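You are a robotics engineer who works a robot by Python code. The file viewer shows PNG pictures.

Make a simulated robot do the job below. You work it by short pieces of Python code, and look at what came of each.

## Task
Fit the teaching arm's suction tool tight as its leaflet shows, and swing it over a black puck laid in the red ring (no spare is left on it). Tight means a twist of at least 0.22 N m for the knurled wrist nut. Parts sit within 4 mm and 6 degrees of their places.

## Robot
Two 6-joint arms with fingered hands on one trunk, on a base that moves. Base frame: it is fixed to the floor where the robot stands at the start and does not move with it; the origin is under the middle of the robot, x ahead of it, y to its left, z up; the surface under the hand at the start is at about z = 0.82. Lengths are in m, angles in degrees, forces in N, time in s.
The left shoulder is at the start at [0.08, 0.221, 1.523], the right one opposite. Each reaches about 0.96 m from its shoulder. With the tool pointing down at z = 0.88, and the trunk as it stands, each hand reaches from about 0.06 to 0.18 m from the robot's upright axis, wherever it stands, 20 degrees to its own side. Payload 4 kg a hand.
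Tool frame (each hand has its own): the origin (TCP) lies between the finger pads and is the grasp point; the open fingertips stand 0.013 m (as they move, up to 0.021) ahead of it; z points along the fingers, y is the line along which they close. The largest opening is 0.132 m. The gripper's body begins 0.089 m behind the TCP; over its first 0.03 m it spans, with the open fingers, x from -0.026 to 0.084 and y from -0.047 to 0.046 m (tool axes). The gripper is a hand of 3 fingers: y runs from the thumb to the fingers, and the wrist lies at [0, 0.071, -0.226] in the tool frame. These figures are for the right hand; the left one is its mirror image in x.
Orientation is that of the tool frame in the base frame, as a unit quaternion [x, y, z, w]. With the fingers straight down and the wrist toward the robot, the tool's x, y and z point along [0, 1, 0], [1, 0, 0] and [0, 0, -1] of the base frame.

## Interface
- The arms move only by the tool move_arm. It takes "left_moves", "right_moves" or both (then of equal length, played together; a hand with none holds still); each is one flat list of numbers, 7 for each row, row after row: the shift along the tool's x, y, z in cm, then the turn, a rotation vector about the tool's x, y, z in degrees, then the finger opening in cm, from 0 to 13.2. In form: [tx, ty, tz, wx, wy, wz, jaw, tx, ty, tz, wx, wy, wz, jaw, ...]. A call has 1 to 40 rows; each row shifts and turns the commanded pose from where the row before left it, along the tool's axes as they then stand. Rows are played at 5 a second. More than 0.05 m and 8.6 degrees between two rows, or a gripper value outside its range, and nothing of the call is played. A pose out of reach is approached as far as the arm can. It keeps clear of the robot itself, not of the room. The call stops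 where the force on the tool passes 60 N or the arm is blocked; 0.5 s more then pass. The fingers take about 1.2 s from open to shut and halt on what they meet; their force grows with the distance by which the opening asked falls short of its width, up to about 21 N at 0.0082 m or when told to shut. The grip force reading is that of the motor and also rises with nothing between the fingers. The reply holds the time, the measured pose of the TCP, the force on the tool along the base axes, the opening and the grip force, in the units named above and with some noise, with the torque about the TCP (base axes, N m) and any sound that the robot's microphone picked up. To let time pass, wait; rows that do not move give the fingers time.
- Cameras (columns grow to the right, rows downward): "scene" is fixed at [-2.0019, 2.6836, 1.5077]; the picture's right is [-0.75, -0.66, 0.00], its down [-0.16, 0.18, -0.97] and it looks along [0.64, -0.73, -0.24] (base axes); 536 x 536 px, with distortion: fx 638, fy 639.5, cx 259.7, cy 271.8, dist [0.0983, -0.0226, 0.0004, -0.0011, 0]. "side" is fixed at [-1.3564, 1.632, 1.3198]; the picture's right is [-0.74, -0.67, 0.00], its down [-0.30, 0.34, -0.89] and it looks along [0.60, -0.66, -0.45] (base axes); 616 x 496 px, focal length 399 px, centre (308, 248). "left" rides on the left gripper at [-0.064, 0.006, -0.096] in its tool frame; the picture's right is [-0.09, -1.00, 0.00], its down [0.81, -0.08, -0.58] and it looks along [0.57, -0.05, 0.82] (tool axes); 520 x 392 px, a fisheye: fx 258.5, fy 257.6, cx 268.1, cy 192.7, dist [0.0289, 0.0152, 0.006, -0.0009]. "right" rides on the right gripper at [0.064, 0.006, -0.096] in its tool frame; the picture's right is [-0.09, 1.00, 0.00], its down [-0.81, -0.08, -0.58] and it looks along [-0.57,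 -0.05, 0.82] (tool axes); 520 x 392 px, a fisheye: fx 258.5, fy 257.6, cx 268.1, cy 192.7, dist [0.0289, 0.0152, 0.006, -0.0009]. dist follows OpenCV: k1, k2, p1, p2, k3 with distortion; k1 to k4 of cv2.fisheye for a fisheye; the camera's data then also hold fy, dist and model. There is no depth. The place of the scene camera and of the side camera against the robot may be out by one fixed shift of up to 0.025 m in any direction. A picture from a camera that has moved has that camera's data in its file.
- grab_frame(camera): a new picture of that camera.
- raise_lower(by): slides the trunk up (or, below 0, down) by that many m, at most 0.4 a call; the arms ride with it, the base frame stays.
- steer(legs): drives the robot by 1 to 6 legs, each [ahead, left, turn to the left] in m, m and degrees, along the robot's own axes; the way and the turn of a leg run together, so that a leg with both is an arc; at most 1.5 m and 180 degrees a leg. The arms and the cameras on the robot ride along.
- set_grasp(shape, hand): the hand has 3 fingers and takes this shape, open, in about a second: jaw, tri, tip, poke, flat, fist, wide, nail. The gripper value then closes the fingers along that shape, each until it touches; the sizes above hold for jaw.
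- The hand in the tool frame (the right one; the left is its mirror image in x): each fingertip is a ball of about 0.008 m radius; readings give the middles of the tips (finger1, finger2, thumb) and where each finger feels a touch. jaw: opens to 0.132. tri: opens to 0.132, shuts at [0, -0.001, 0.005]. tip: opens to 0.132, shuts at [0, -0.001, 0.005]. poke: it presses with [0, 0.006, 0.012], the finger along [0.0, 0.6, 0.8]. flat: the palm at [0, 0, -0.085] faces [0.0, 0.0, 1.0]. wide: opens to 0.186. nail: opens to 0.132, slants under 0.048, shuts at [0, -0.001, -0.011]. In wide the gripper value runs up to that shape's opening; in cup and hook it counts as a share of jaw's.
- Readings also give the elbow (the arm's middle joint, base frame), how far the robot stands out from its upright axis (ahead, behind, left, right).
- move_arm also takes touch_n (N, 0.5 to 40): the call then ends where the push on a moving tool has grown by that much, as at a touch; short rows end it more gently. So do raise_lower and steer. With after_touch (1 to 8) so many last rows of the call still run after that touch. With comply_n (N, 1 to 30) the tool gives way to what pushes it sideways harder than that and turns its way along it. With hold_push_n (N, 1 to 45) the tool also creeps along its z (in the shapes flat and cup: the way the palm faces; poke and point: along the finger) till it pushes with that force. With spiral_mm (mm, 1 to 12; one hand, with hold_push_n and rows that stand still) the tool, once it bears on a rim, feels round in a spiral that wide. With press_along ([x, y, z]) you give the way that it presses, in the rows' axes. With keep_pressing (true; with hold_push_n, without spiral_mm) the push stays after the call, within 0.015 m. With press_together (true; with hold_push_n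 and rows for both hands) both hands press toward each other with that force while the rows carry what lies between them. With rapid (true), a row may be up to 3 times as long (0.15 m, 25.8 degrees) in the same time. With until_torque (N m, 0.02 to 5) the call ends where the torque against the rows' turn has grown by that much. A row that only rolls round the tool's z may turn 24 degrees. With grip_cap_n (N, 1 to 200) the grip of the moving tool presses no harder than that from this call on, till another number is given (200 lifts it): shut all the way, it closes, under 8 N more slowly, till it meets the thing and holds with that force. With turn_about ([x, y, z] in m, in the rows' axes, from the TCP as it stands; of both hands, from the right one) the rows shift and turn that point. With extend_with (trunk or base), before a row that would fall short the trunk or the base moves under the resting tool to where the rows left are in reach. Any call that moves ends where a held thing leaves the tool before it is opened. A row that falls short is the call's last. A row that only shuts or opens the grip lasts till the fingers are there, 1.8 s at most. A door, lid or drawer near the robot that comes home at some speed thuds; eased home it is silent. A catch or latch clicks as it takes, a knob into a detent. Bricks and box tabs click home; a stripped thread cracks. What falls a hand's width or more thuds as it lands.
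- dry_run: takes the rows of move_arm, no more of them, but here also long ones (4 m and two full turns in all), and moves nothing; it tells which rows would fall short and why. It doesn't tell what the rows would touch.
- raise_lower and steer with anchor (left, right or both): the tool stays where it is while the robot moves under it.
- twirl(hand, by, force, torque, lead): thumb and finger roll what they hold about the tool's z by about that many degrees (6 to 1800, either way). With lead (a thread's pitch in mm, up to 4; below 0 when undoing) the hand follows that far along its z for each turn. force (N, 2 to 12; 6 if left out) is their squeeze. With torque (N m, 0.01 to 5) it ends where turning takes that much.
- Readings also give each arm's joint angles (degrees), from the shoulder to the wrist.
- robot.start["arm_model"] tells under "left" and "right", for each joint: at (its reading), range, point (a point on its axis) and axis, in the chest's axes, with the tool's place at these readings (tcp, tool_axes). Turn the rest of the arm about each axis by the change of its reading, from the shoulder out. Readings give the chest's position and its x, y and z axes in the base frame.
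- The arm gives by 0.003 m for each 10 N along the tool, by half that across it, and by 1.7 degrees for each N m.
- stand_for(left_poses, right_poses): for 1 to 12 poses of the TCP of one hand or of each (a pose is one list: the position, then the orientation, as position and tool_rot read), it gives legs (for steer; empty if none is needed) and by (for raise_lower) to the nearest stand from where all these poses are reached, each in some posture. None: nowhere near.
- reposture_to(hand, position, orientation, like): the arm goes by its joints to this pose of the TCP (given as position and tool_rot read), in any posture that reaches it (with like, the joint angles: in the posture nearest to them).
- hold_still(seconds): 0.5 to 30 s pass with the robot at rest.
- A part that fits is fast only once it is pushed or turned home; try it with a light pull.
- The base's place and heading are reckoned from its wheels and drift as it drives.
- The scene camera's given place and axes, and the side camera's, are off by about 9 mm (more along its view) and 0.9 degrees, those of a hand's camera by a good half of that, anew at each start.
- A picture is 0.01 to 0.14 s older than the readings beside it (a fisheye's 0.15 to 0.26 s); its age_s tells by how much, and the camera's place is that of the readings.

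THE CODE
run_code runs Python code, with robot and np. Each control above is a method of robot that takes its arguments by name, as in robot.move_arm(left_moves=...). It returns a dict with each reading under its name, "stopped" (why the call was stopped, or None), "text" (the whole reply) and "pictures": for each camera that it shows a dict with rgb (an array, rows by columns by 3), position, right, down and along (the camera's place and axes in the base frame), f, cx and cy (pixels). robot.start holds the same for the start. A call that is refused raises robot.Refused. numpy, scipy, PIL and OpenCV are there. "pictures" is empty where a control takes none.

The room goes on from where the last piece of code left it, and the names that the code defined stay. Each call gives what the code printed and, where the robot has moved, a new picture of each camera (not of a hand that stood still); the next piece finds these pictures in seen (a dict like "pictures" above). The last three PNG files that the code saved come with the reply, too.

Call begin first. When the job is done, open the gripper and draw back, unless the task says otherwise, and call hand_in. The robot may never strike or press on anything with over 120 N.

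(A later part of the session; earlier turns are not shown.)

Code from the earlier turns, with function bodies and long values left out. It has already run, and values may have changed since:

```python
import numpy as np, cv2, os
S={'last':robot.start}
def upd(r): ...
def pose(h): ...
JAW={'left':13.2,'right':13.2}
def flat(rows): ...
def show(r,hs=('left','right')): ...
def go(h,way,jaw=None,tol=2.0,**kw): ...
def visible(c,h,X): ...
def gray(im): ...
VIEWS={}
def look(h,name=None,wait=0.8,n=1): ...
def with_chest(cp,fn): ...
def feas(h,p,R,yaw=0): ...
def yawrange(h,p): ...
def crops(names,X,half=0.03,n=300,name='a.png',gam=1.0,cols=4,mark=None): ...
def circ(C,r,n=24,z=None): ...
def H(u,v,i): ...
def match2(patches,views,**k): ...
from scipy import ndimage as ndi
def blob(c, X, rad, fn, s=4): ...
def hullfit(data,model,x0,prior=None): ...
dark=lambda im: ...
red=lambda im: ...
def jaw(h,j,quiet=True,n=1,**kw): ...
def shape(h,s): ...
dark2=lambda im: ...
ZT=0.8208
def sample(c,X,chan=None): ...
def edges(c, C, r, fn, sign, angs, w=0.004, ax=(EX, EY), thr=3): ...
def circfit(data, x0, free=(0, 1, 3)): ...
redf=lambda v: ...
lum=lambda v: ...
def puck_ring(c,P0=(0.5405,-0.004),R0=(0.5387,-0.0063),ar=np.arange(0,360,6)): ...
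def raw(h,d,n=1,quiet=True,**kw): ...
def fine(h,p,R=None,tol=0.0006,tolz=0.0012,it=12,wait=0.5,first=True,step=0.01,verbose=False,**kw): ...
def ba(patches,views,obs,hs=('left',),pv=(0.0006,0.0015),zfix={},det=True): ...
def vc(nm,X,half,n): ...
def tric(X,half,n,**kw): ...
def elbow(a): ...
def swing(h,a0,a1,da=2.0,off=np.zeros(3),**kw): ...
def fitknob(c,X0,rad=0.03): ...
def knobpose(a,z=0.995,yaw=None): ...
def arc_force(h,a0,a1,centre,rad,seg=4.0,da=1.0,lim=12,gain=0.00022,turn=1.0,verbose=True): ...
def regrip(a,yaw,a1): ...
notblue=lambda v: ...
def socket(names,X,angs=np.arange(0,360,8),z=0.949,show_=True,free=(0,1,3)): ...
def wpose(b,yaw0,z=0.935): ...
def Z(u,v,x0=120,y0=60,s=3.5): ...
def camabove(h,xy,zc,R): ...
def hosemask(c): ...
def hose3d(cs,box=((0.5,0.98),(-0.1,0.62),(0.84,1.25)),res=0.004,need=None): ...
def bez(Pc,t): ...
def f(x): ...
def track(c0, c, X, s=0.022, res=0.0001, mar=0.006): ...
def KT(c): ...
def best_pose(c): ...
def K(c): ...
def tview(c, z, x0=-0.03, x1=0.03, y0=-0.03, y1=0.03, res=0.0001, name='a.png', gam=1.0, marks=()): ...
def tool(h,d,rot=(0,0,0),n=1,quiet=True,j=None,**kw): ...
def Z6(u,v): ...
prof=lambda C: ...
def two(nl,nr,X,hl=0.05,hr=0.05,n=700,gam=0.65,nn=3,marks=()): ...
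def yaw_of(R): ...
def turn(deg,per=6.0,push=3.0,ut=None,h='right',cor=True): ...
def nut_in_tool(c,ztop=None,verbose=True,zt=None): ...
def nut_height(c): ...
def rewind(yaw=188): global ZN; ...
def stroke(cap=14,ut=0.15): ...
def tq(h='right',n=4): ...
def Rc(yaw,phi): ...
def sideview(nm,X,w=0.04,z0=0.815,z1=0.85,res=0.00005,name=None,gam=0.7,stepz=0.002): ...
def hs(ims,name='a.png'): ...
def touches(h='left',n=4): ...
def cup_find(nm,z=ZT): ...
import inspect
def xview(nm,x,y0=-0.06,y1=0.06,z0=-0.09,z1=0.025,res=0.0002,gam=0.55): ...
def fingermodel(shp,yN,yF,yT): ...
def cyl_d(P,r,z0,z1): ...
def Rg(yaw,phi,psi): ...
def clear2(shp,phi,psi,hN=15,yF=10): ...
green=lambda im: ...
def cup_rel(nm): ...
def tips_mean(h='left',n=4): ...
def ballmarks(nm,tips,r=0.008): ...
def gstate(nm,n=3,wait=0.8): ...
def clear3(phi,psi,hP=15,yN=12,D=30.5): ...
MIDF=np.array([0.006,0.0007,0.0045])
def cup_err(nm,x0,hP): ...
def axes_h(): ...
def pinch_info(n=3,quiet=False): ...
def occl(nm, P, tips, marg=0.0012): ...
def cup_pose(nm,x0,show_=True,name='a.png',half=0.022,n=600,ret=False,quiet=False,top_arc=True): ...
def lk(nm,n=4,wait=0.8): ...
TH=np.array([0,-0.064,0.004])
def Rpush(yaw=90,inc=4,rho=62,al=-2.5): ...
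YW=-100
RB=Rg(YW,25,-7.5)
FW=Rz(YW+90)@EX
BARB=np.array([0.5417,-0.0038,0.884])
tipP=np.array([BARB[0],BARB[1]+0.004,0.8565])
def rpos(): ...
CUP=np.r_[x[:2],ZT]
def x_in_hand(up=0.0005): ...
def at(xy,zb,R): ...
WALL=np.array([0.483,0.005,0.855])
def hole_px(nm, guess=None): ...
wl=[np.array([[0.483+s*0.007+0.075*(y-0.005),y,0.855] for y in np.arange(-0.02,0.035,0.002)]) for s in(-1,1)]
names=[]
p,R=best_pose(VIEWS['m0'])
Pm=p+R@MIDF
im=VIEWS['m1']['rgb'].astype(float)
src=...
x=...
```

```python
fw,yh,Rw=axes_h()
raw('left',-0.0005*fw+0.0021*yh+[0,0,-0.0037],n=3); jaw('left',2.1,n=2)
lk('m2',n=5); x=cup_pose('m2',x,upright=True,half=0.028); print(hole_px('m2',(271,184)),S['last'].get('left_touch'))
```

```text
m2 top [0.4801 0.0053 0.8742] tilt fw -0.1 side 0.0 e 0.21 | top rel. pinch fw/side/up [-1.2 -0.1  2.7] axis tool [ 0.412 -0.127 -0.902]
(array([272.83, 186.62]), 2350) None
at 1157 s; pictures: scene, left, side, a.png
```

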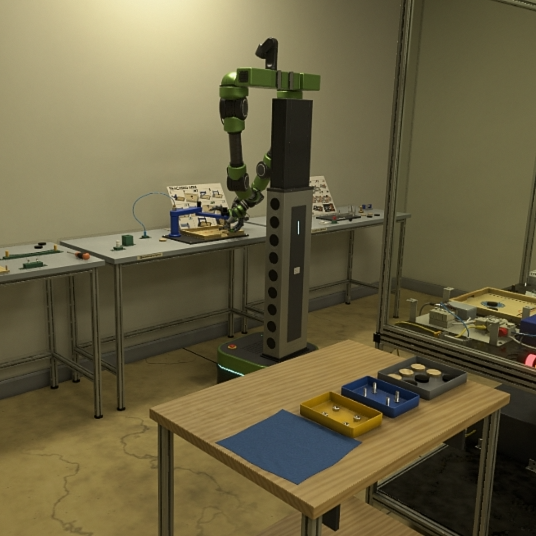

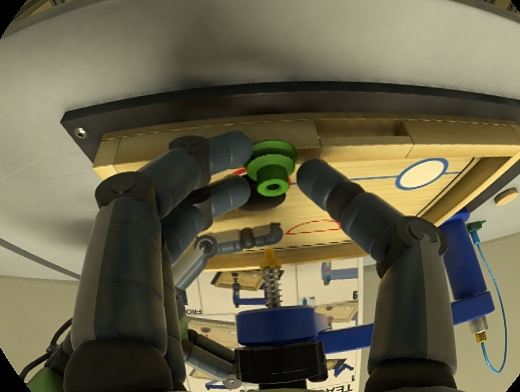

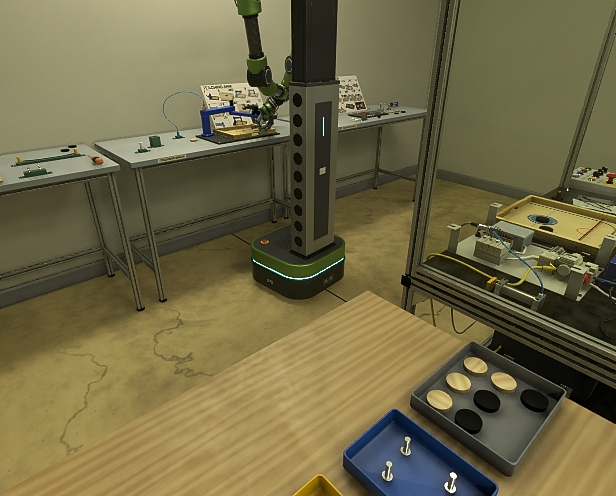

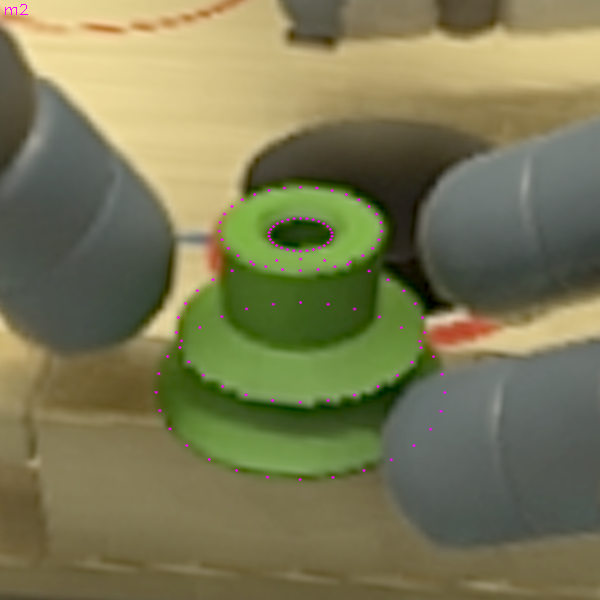

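```python
jaw('left',1.6,n=2); jaw('left',1.15,n=2)
pinch_info(n=1); lk('m3',wait=0); x3,i0=cup_pose('m3',x,show_=False,n=500,ret=True)
raw('left',[0,0,0.005],n=3); pinch_info(n=2); lk('m4',wait=0); x4,i1=cup_pose('m4',x3+[0,0,0.0048,0,0],show_=False,n=500,ret=True)
print(hole_px('m3',(272,186)),hole_px('m4',(272,186)))
hs([i0,i1],'a.png')
```

```text
open 0.0118 grip 0.6 F [-0.14, 0.11, 0.82]
  N ball [-16.2  12.1  -9.8] touch [nan nan nan] 
  F ball [ 5.4 13.8  0.3] touch [ 3.   8.3 -5.7] az 24 el -45
  T ball [ -6.3 -14.7   1. ] touch [-3.8 -8.3 -0. ] az 21 el -8
  line az 22 el -1 len 30.8
m3 top [0.4819 0.0055 0.8741] tilt fw -1.7 side 1.1 e 0.15 | top rel. pinch fw/side/up [ 0.5 -0.5  2.5] axis tool [ 0.387 -0.108 -0.916]
open 0.0109 grip 0.7 F [0.37, 0.02, -0.22]
  N ball [-16.9  10.9  -9.5] touch [nan nan nan] 
  F ball [ 5.4 12.9  0.4] touch [ 3.1  7.5 -3. ] az 23 el -30
  T ball [ -5.8 -14.6   0.1] touch [-2.8 -7.6 -0.4] az 23 el -4
  line az 22 el 1 len 29.7
m4 top [0.4815 0.004  0.8803] tilt fw -3.5 side 3.1 e 0.18 | top rel. pinch fw/side/up [-0.1 -0.3  2.8] axis tool [ 0.359 -0.074 -0.93 ]
(array([273.44, 188.46]), 2247) (array([273.23, 188.29]), 2528)
at 1163 s; pictures: scene, left, side, a.png
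```

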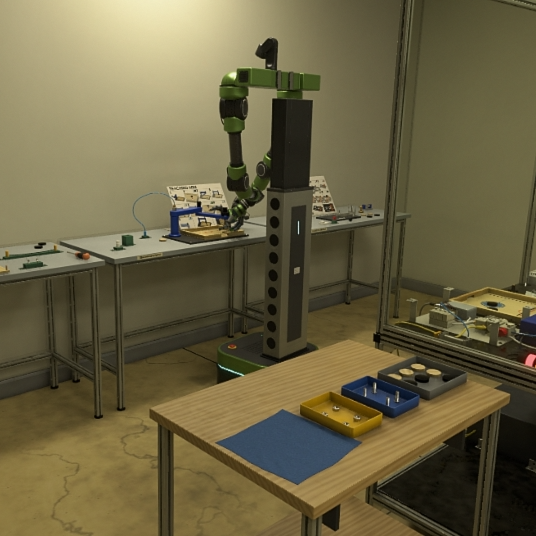

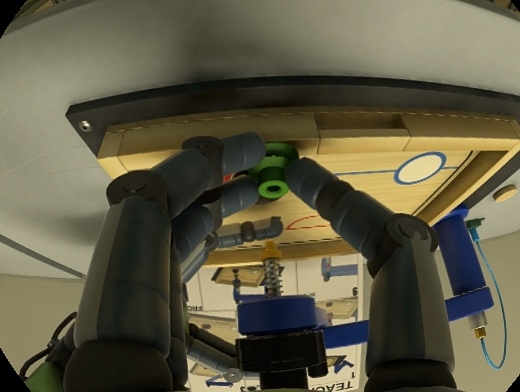

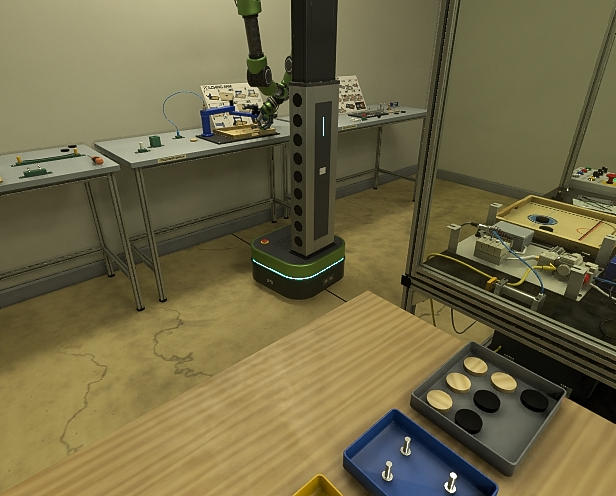

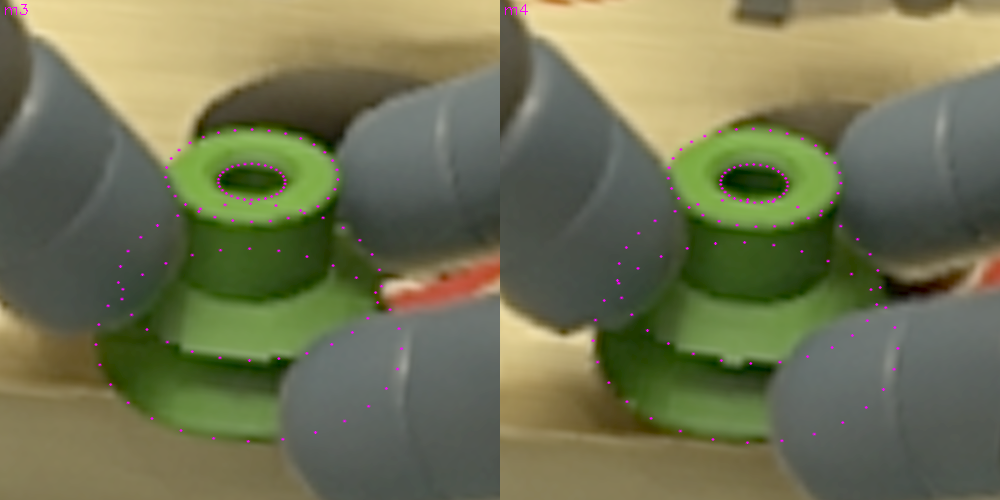

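```python
RB2=Rg(YW,23.7,-5.0)
p,R=best_pose(VIEWS['m4']); Pm=p+R@MIDF; print(Pm)
def atp(P,R=RB2): return (np.array(P,float)-R@MIDF,R)
go('left',[atp(Pm+[0.003,-0.001,0.004]),atp(np.r_[(BARB-0.024*FW)[:2],0.8810]),atp(np.r_[(BARB-0.015*FW)[:2],0.8772]),atp(np.r_[(BARB-0.001*FW)[:2],0.8772])],step=0.008,ang=2,quiet=True)
def both(nm,x0=None,half=0.02):
    lk(nm,wait=0.6,n=3); look('right',nm+'r',n=3,wait=0); p,R=best_pose(VIEWS[nm]); Pm=p+R@MIDF
    print(nm,'pinch',Pm.round(4),'touch',S['last'].get('left_touch'),'F',S['last']['left_mean force'],'t',S['last']['clock'])
    crops([nm,nm+'r'],BARB+[0,0,-0.003],half,700,gam=0.7); return Pm
Pm=both('n0'); x=cup_pose('n0',np.r_[Pm+[0,0,-0.0155],0,0],show_=False); print(hole_px('n0',(272,186)))
```

```text
[0.4816 0.0037 0.8776]
n0 pinch [ 0.5402 -0.0056  0.8777] touch [None, [0.0083, 0.0088, 0.0046], [0.0032, -0.006, 0.0048]] F [-0.08, 0.13, 0.09] t 1167.5
n0 top [ 0.5393 -0.0059  0.8801] tilt fw -2.6 side 0.8 e 0.35 | top rel. pinch fw/side/up [-0.8  0.5  2.4] axis tool [ 0.358 -0.071 -0.931]
(array([269.29, 187.8 ]), 7844)
at 1168 s; pictures: scene, left, side, a.png
```

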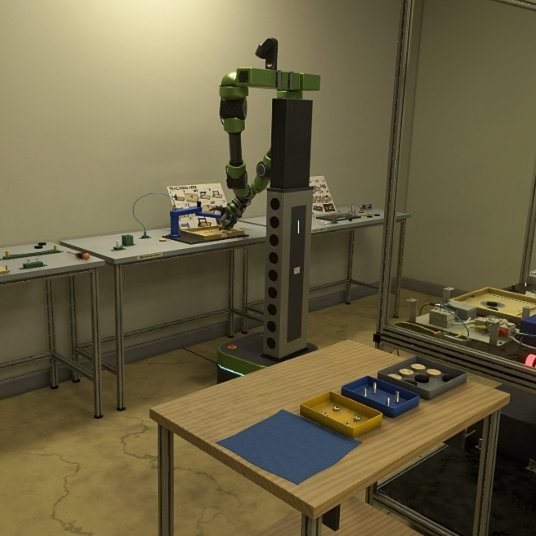

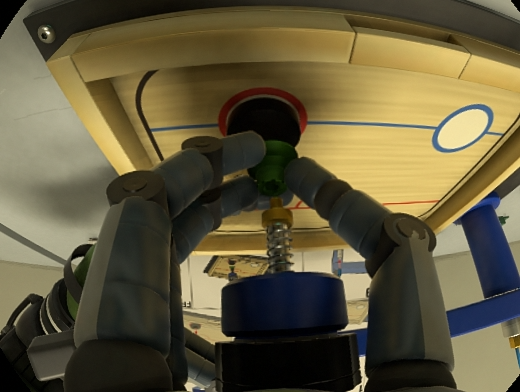

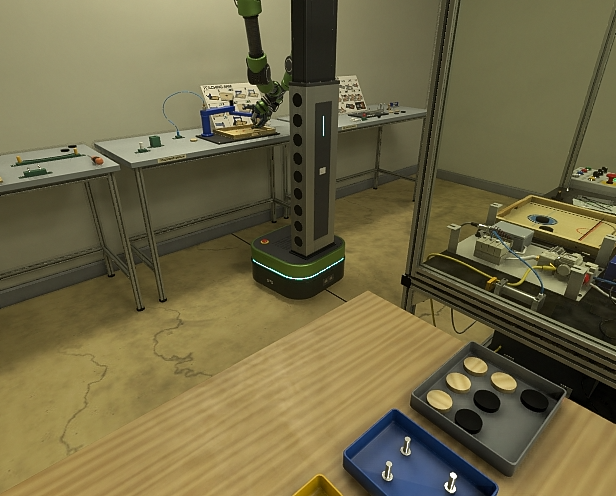

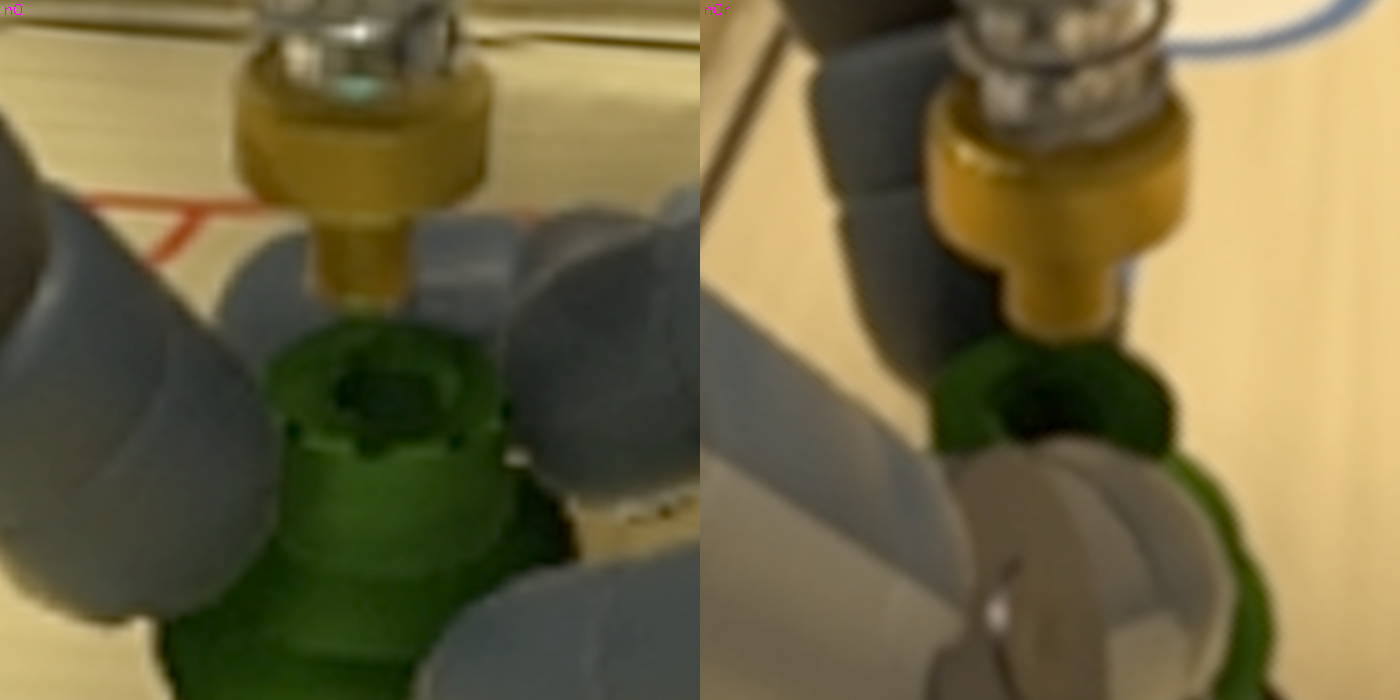

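```python
print(vc('n0',BARB,0.02,700)['right'],vc('n0r',BARB,0.02,700)['right'])
raw('left',[-0.0001,0.0015,0.0045],n=2)
Pm=both('n1',half=0.016)
```

```text
[-0.0231 -0.9997  0.    ] [ 0.9995  0.0313 -0.    ]
n1 pinch [ 0.5383 -0.0027  0.8811] touch [None, [0.0085, 0.0077, 0.0049], [0.0035, -0.0063, 0.0046]] F [-0.38, 0.06, 0.09] t 1168.9
at 1169 s; pictures: scene, left, side, a.png
```

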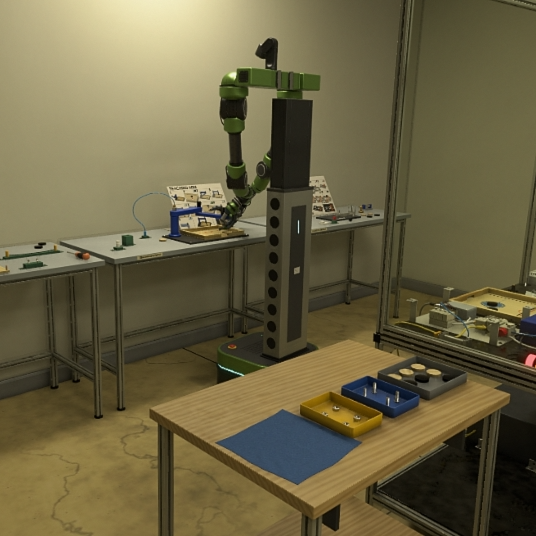

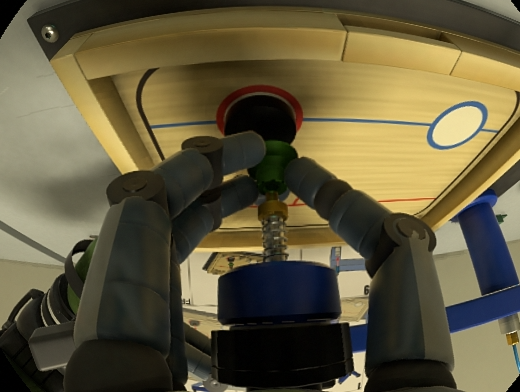

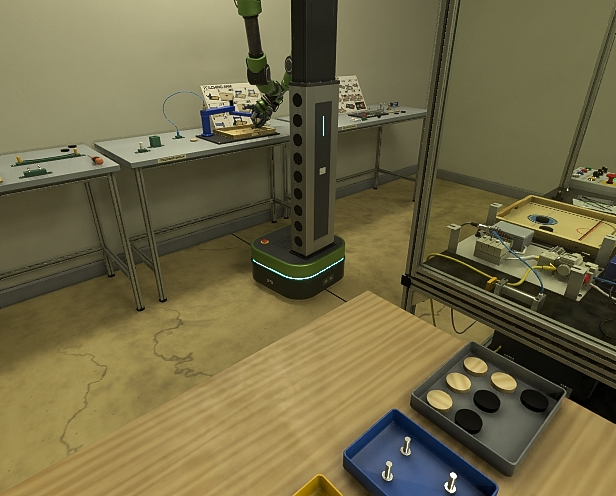

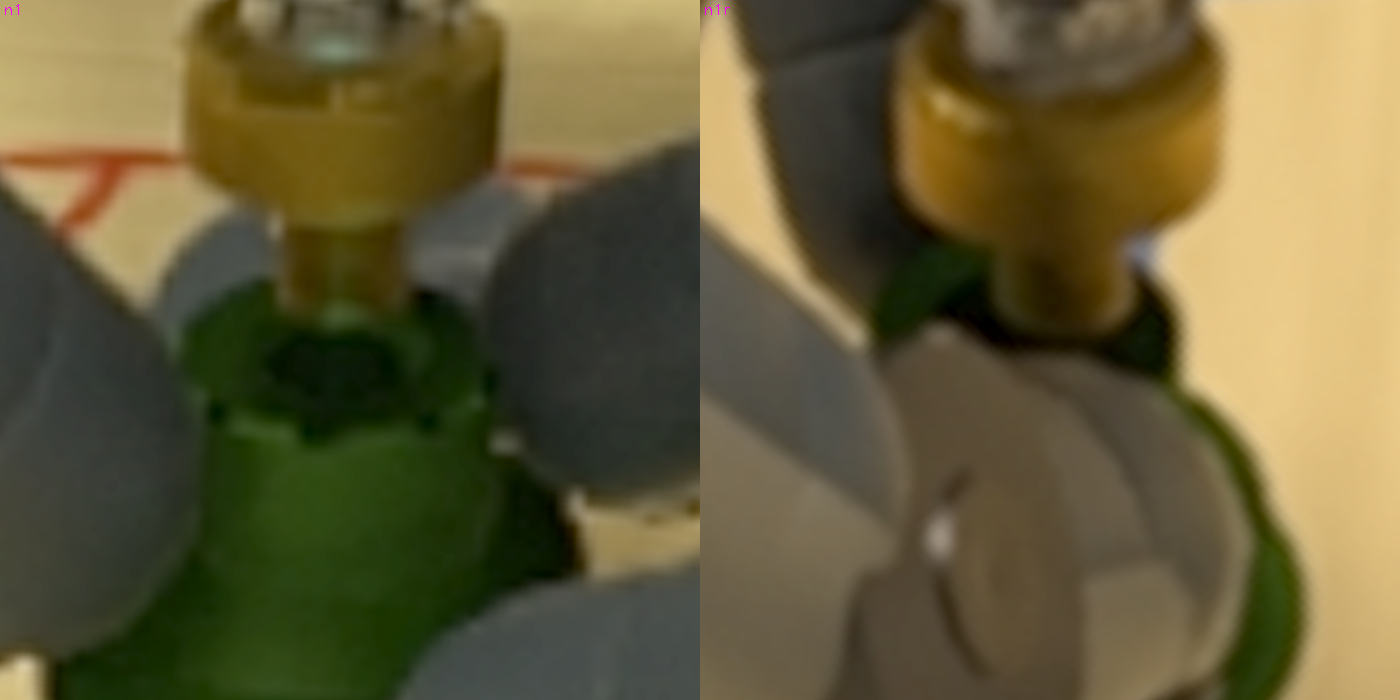

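```python
raw('left',[0.0017,-0.0004,0.0012],n=2)
Pm=both('n2',half=0.016)
```

```text
n2 pinch [ 0.5403 -0.0045  0.8818] touch [None, [0.0095, 0.0077, 0.004], [0.0027, -0.0058, 0.0044]] F [-0.07, 0.3, -0.25] t 1170.4
at 1170 s; pictures: scene, side, a.png
```

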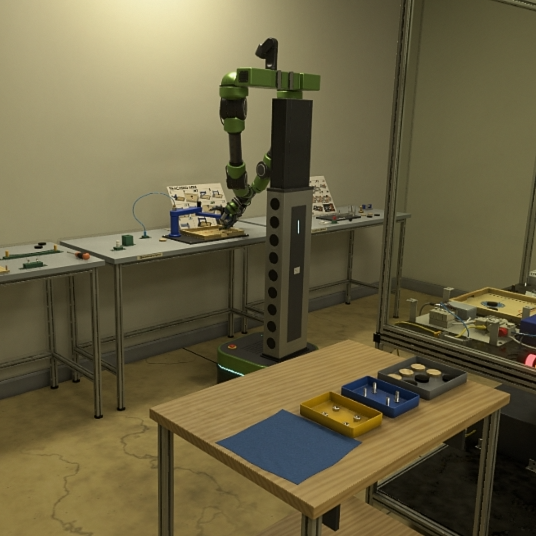

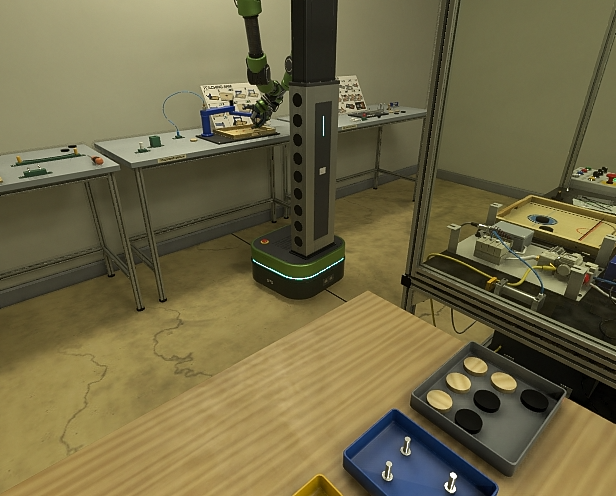

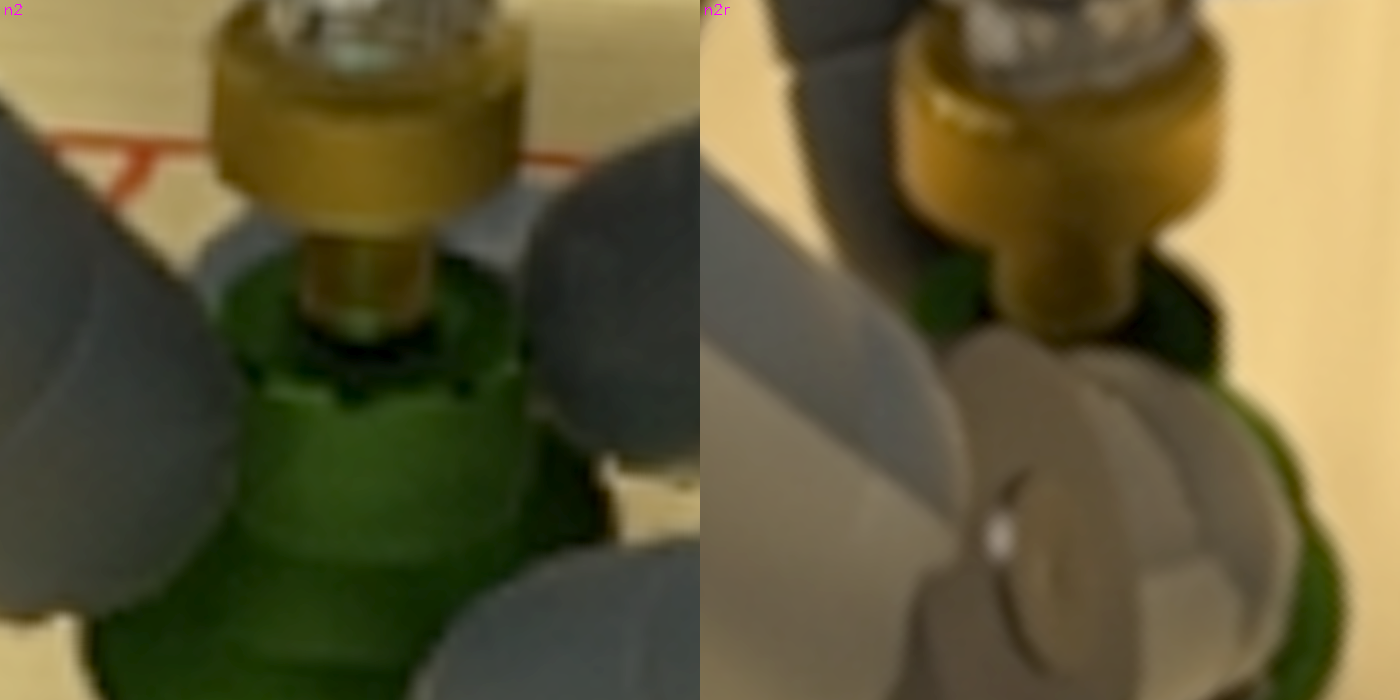

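```python
def skirt_v(nm):
    # raw-picture rows of the skirt's near edge (a few columns) and column of its left edge: tells slip in the fingers
    im=VIEWS[nm]['rgb'].astype(np.float32); G=ndi.gaussian_filter(im[...,1]-im[...,0],0.7); out=[]
    for u in(274,279,284):
        v=np.arange(132,156,0.1); g=ndi.map_coordinates(G,[v,np.full_like(v,u)],order=3); out.append(v[np.gradient(g).argmax()])
    return np.round(out,1)
print('n0',skirt_v('n0'),'n1',skirt_v('n1'),'n2',skirt_v('n2'))
raw('left',[0,0,0.002],n=3)
Pm=both('n3',half=0.018); print(skirt_v('n3'))
```

```text
n0 [139.7 140.  141.7] n1 [139.5 140.2 141.6] n2 [139.6 140.4 141.6]
n3 pinch [ 0.5411 -0.0035  0.8845] touch [None, [0.0087, 0.0064, 0.0044], [0.003, -0.006, 0.0047]] F [-0.32, 0.07, -0.35] t 1171.9
[139.5 140.2 141.6]
at 1172 s; pictures: scene, side, a.png
```

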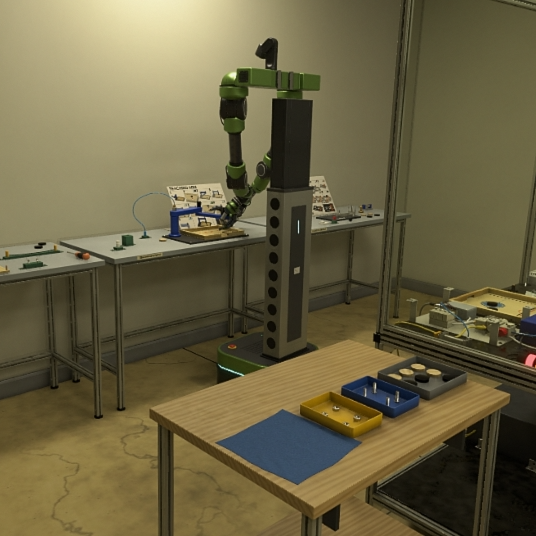

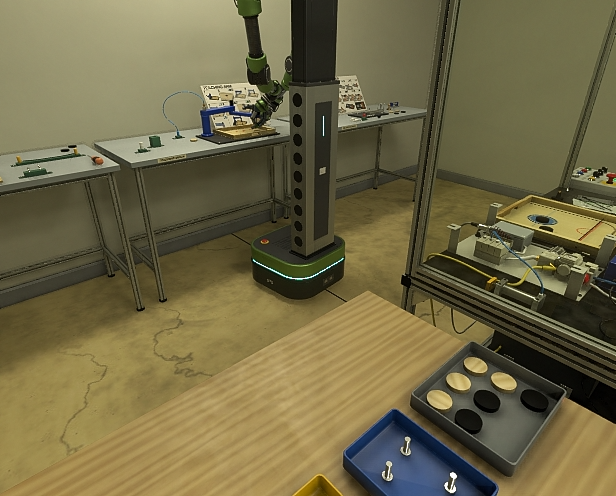

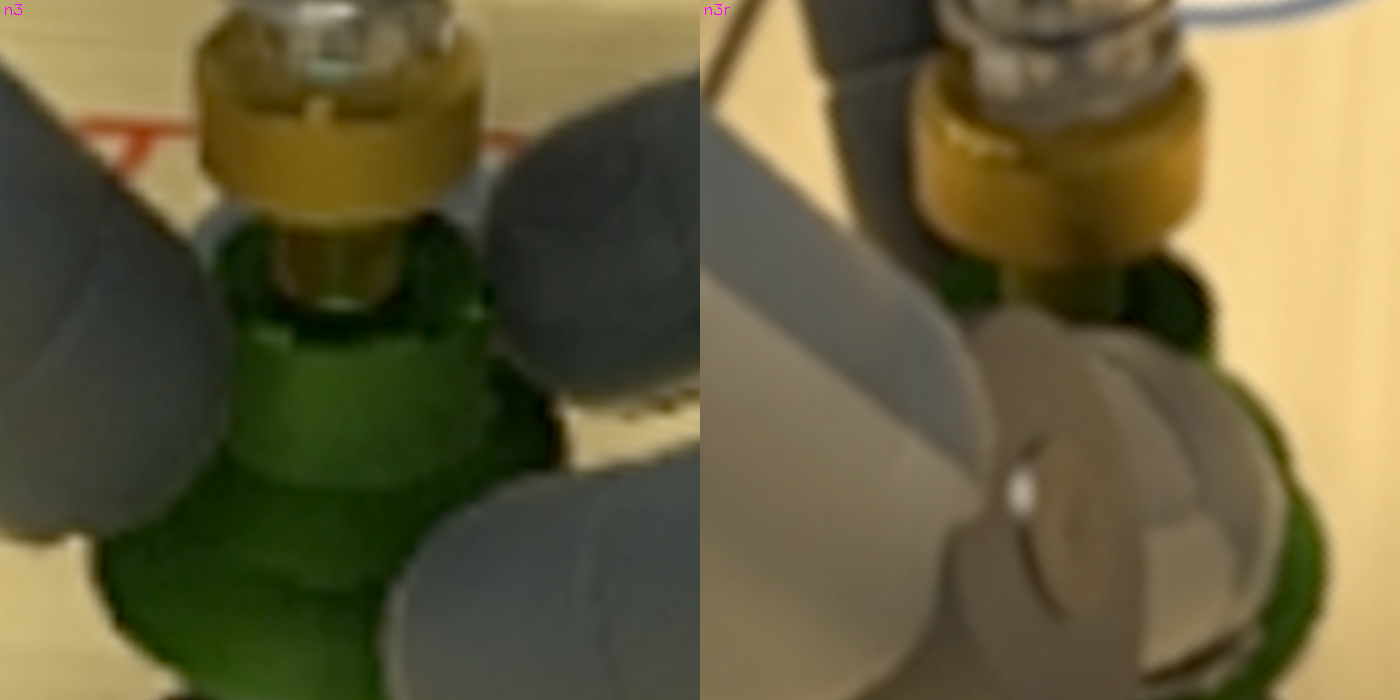

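```python
raw('left',[-0.0006,0.0003,0.0],n=1); raw('left',[0,0,0.0014],n=2)
Pm=both('n4',half=0.018); print(skirt_v('n4'))
```

```text
n4 pinch [ 0.5401 -0.0029  0.8854] touch [None, [0.0092, 0.0093, 0.0046], [0.0029, -0.0066, 0.0045]] F [-0.25, -0.37, -0.26] t 1173.5
[139.5 140.  142.1]
at 1173 s; pictures: scene, side, a.png
```

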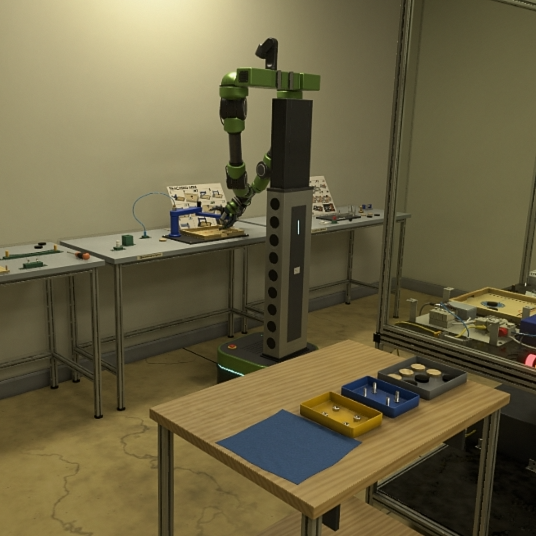

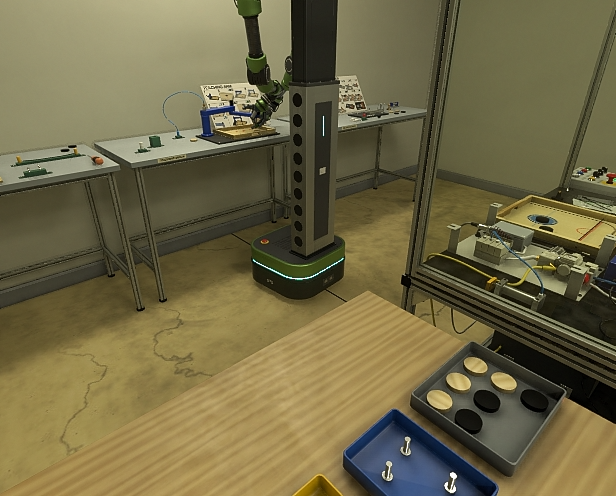

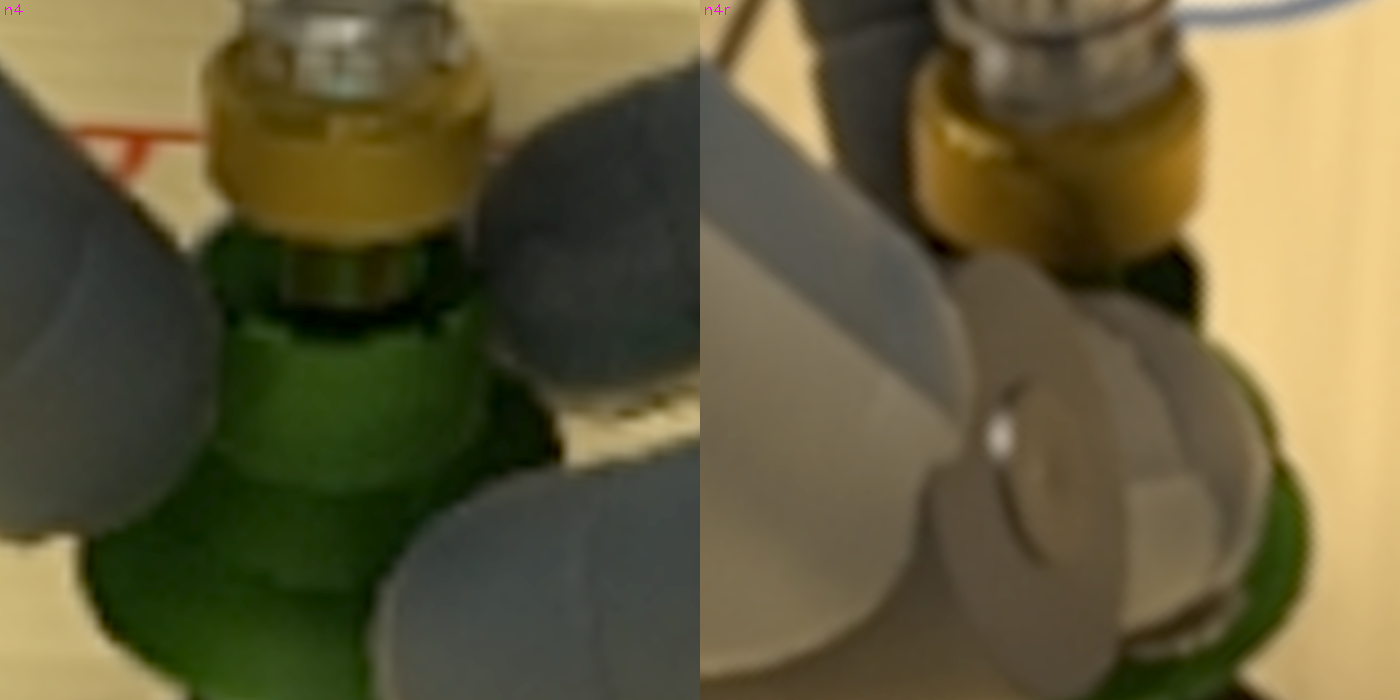

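```python
raw('left',[0,-0.0004,0.0012],n=2)
Pm=both('n5',half=0.018); print(skirt_v('n5'))
```

```text
n5 pinch [ 0.5404 -0.0039  0.8879] touch [None, [0.01, 0.007, 0.0054], [0.0038, -0.0059, 0.0053]] F [-0.36, 0.05, 0.11] t 1174.7
[139.4 140.2 142.2]
at 1175 s; pictures: scene, side, a.png
```

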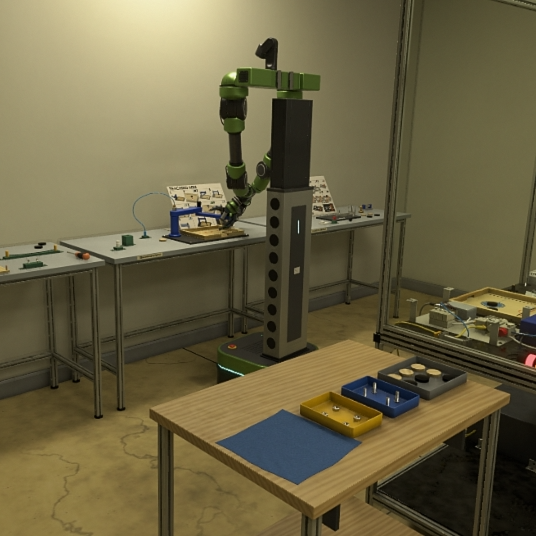

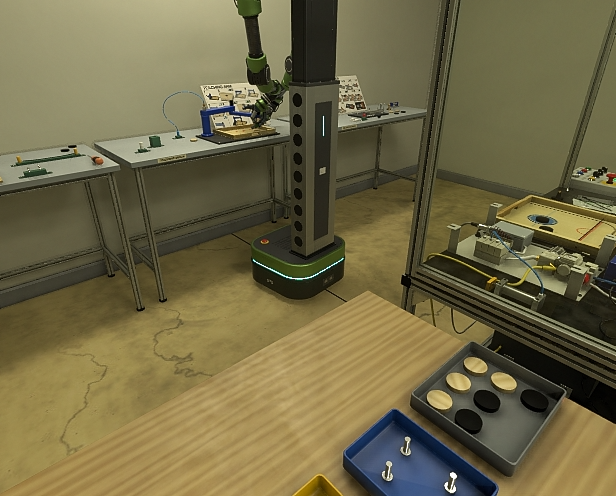

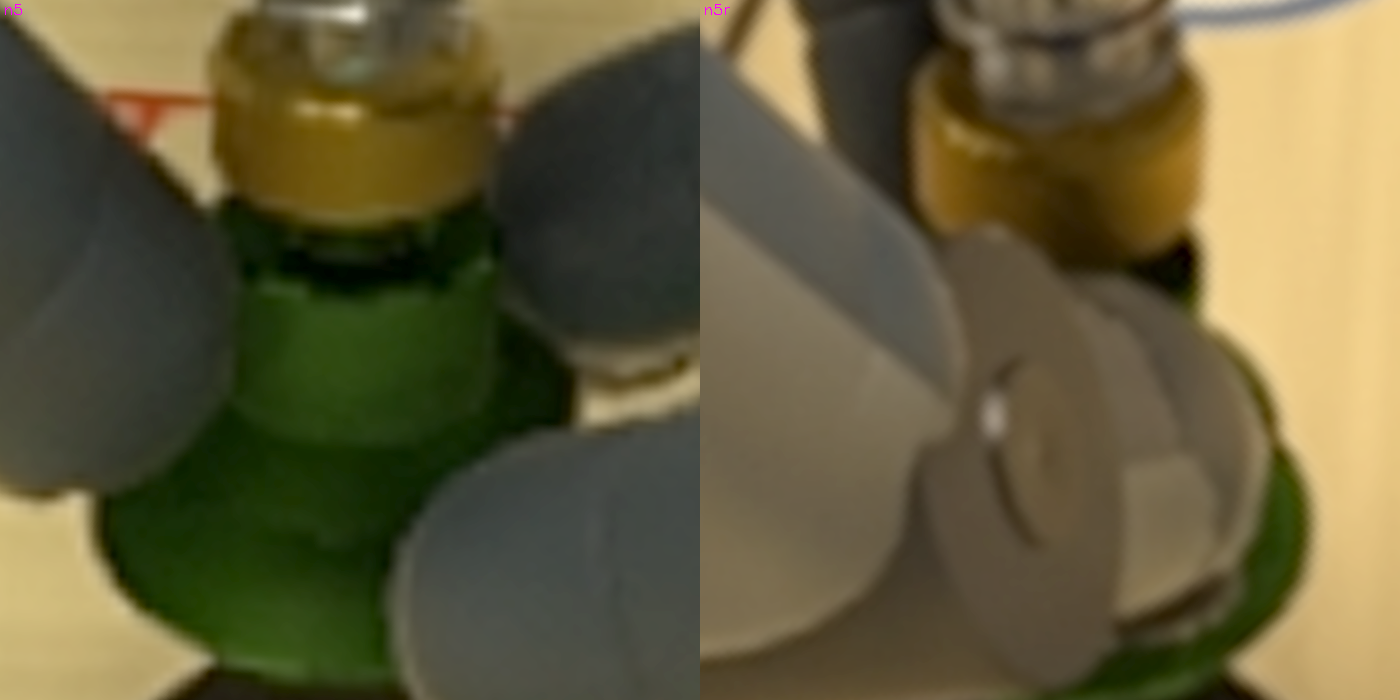

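```python
r=raw('right',[-0.0362,0.001,0.0003],n=10,quiet=False)
lk('n6',wait=0.6,n=3); look('right','n6r',n=2,wait=0); p,R=best_pose(VIEWS['n6r']); print('tip',(p+R@TH-tipP).round(4),S['last'].get('right_touch'),S['last'].get('left_touch'),skirt_v('n6'))
crops(['n6','n6r'],BARB+[0,0,-0.016],0.035,700,gam=0.6);
```

```text
t=1177.0 stopped=None
 right p=[0.5749, -0.0035, 0.9154] q=[0.198, 0.698, 0.673, -0.145] F=[-0.2, 0.0, 0.1] T=[-0.03, -0.01, 0.02] open=0.1088 grip=0.2 J=[12.5, 13.4, 0.0, 47.3, 43.0, -93.4, -95.4]
 extra: {'left_touch': [None, [0.0096, 0.0069, 0.0047], [0.0028, -0.0062, 0.0043]], "right joints allow a turn about the tool's z of": [20.0, -80.0]}
tip [ 0.004  -0.0014  0.0024] None [None, [0.0082, 0.0071, 0.0049], [0.0025, -0.0062, 0.0049]] [139.6 140.3 141.9]
at 1178 s; pictures: scene, right, side, a.png
```

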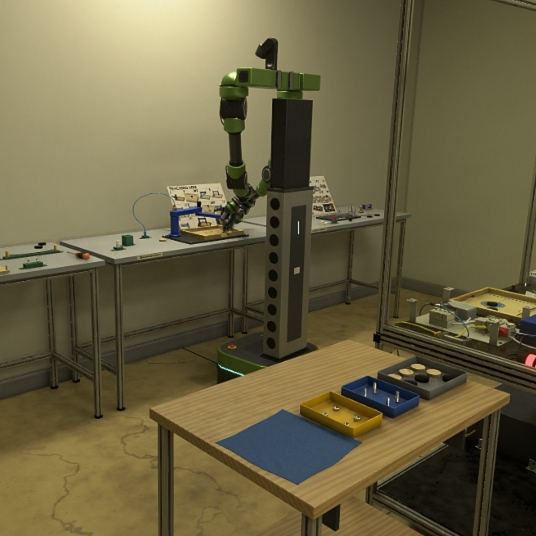

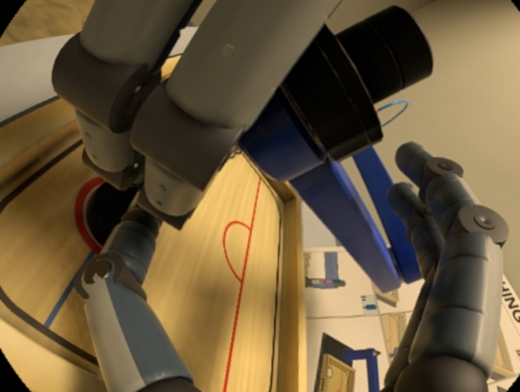

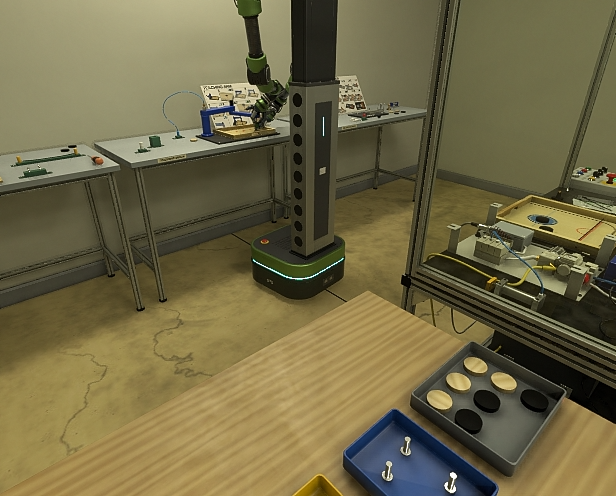

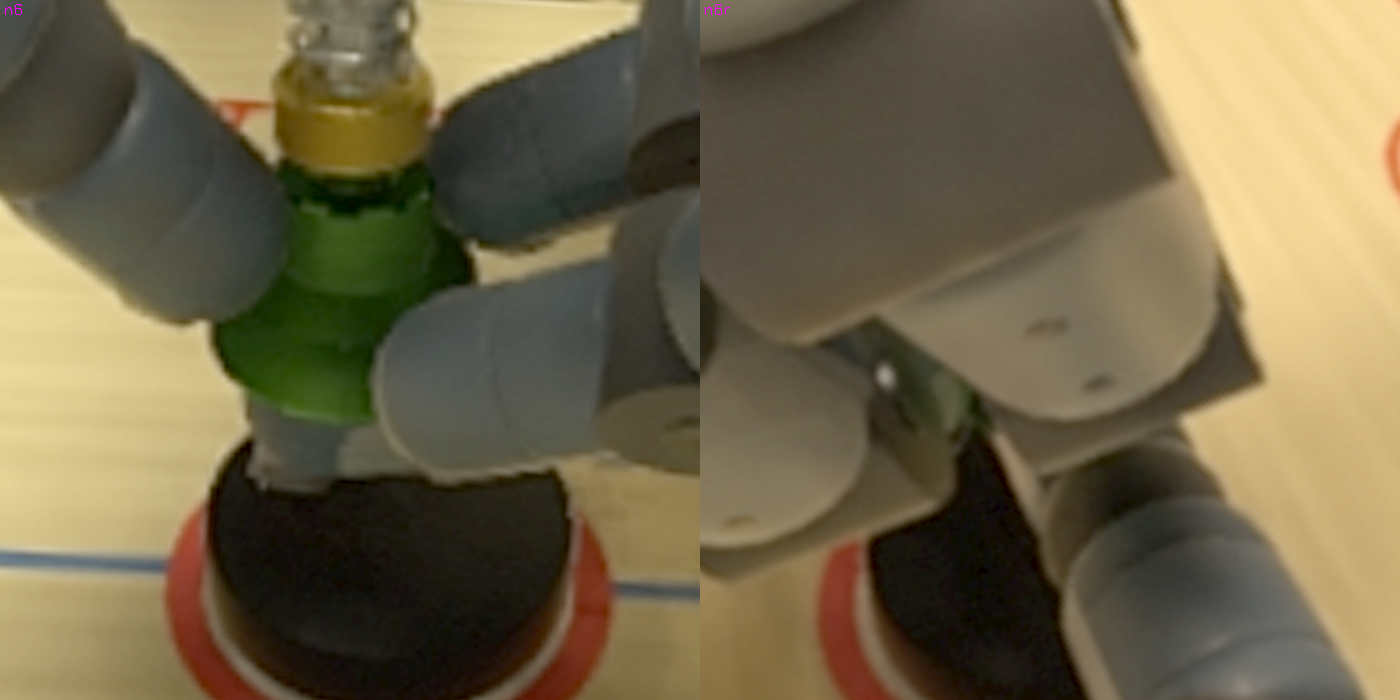

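```python
def raw2(dl,dr,n=1,**kw):
    Rl=pose('left')[1]; Rr=pose('right')[1]
    L=[list(Rl.T@np.array(dl)*100/n)+[0,0,0,JAW['left']]]*n; Rr_=[list(Rr.T@np.array(dr)*100/n)+[0,0,0,JAW['right']]]*n
    r=upd(robot.move_arm(left_moves=flat(L),right_moves=flat(Rr_),**kw)); return r
def st(nm,half=0.028):
    lk(nm,wait=0.6,n=3); look('right',nm+'r',n=1,wait=0); p,R=best_pose(VIEWS[nm+'r']); r=S['last']
    print(nm,'tip',(p+R@TH-tipP).round(4),'Rtouch',r.get('right_touch'),'RF',r['right_mean force'],'\n   Ltouch',r.get('left_touch'),'LF',r['left_mean force'],'skirt',skirt_v(nm),'t',r['clock'])
    crops([nm],BARB+[0,0,-0.008],half,700,gam=0.6)
r=raw2([0,0,0.0014],[-0.0022,0.0003,0.0022],n=3); show(r)
st('n7')
```

```text
t=1178.7 stopped=None
 left p=[0.533, -0.0016, 0.8898] q=[0.974, -0.092, 0.207, -0.024] F=[-0.2, -0.1, 0.8] T=[-0.01, -0.01, 0.0] open=0.0097 grip=0.5 J=[-58.5, 10.9, 0.0, 69.3, -45.2, -101.8, -34.5]
 right p=[0.5726, -0.0012, 0.9174] q=[0.197, 0.698, 0.673, -0.146] F=[1.2, -0.6, -0.7] T=[-0.01, -0.04, -0.01] open=0.1104 grip=0.1 J=[12.4, 12.4, 0.0, 49.1, 43.1, -94.0, -94.9]
 extra: {'left_touch': [None, [0.0082, 0.0071, 0.0064], [0.0025, -0.006, 0.007]], 'right_touch': [None, None, [0.0043, -0.0553, -0.0144]], "left joints allow a turn about the tool's z of": [130.0, -220.0], "right joints allow a turn about the tool's z of": [30.0, -80.0]}
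n7 tip [0.0007 0.0006 0.0043] Rtouch [None, None, [0.0037, -0.0551, -0.0137]] RF [-0.02, -0.34, -0.55] 
   Ltouch [None, [0.0078, 0.0093, 0.0081], [0.0026, -0.0057, 0.0048]] LF [0.11, 0.62, 0.5] skirt [140.2 140.7 142. ] t 1179.3
at 1179 s; pictures: scene, right, side, a.png
```

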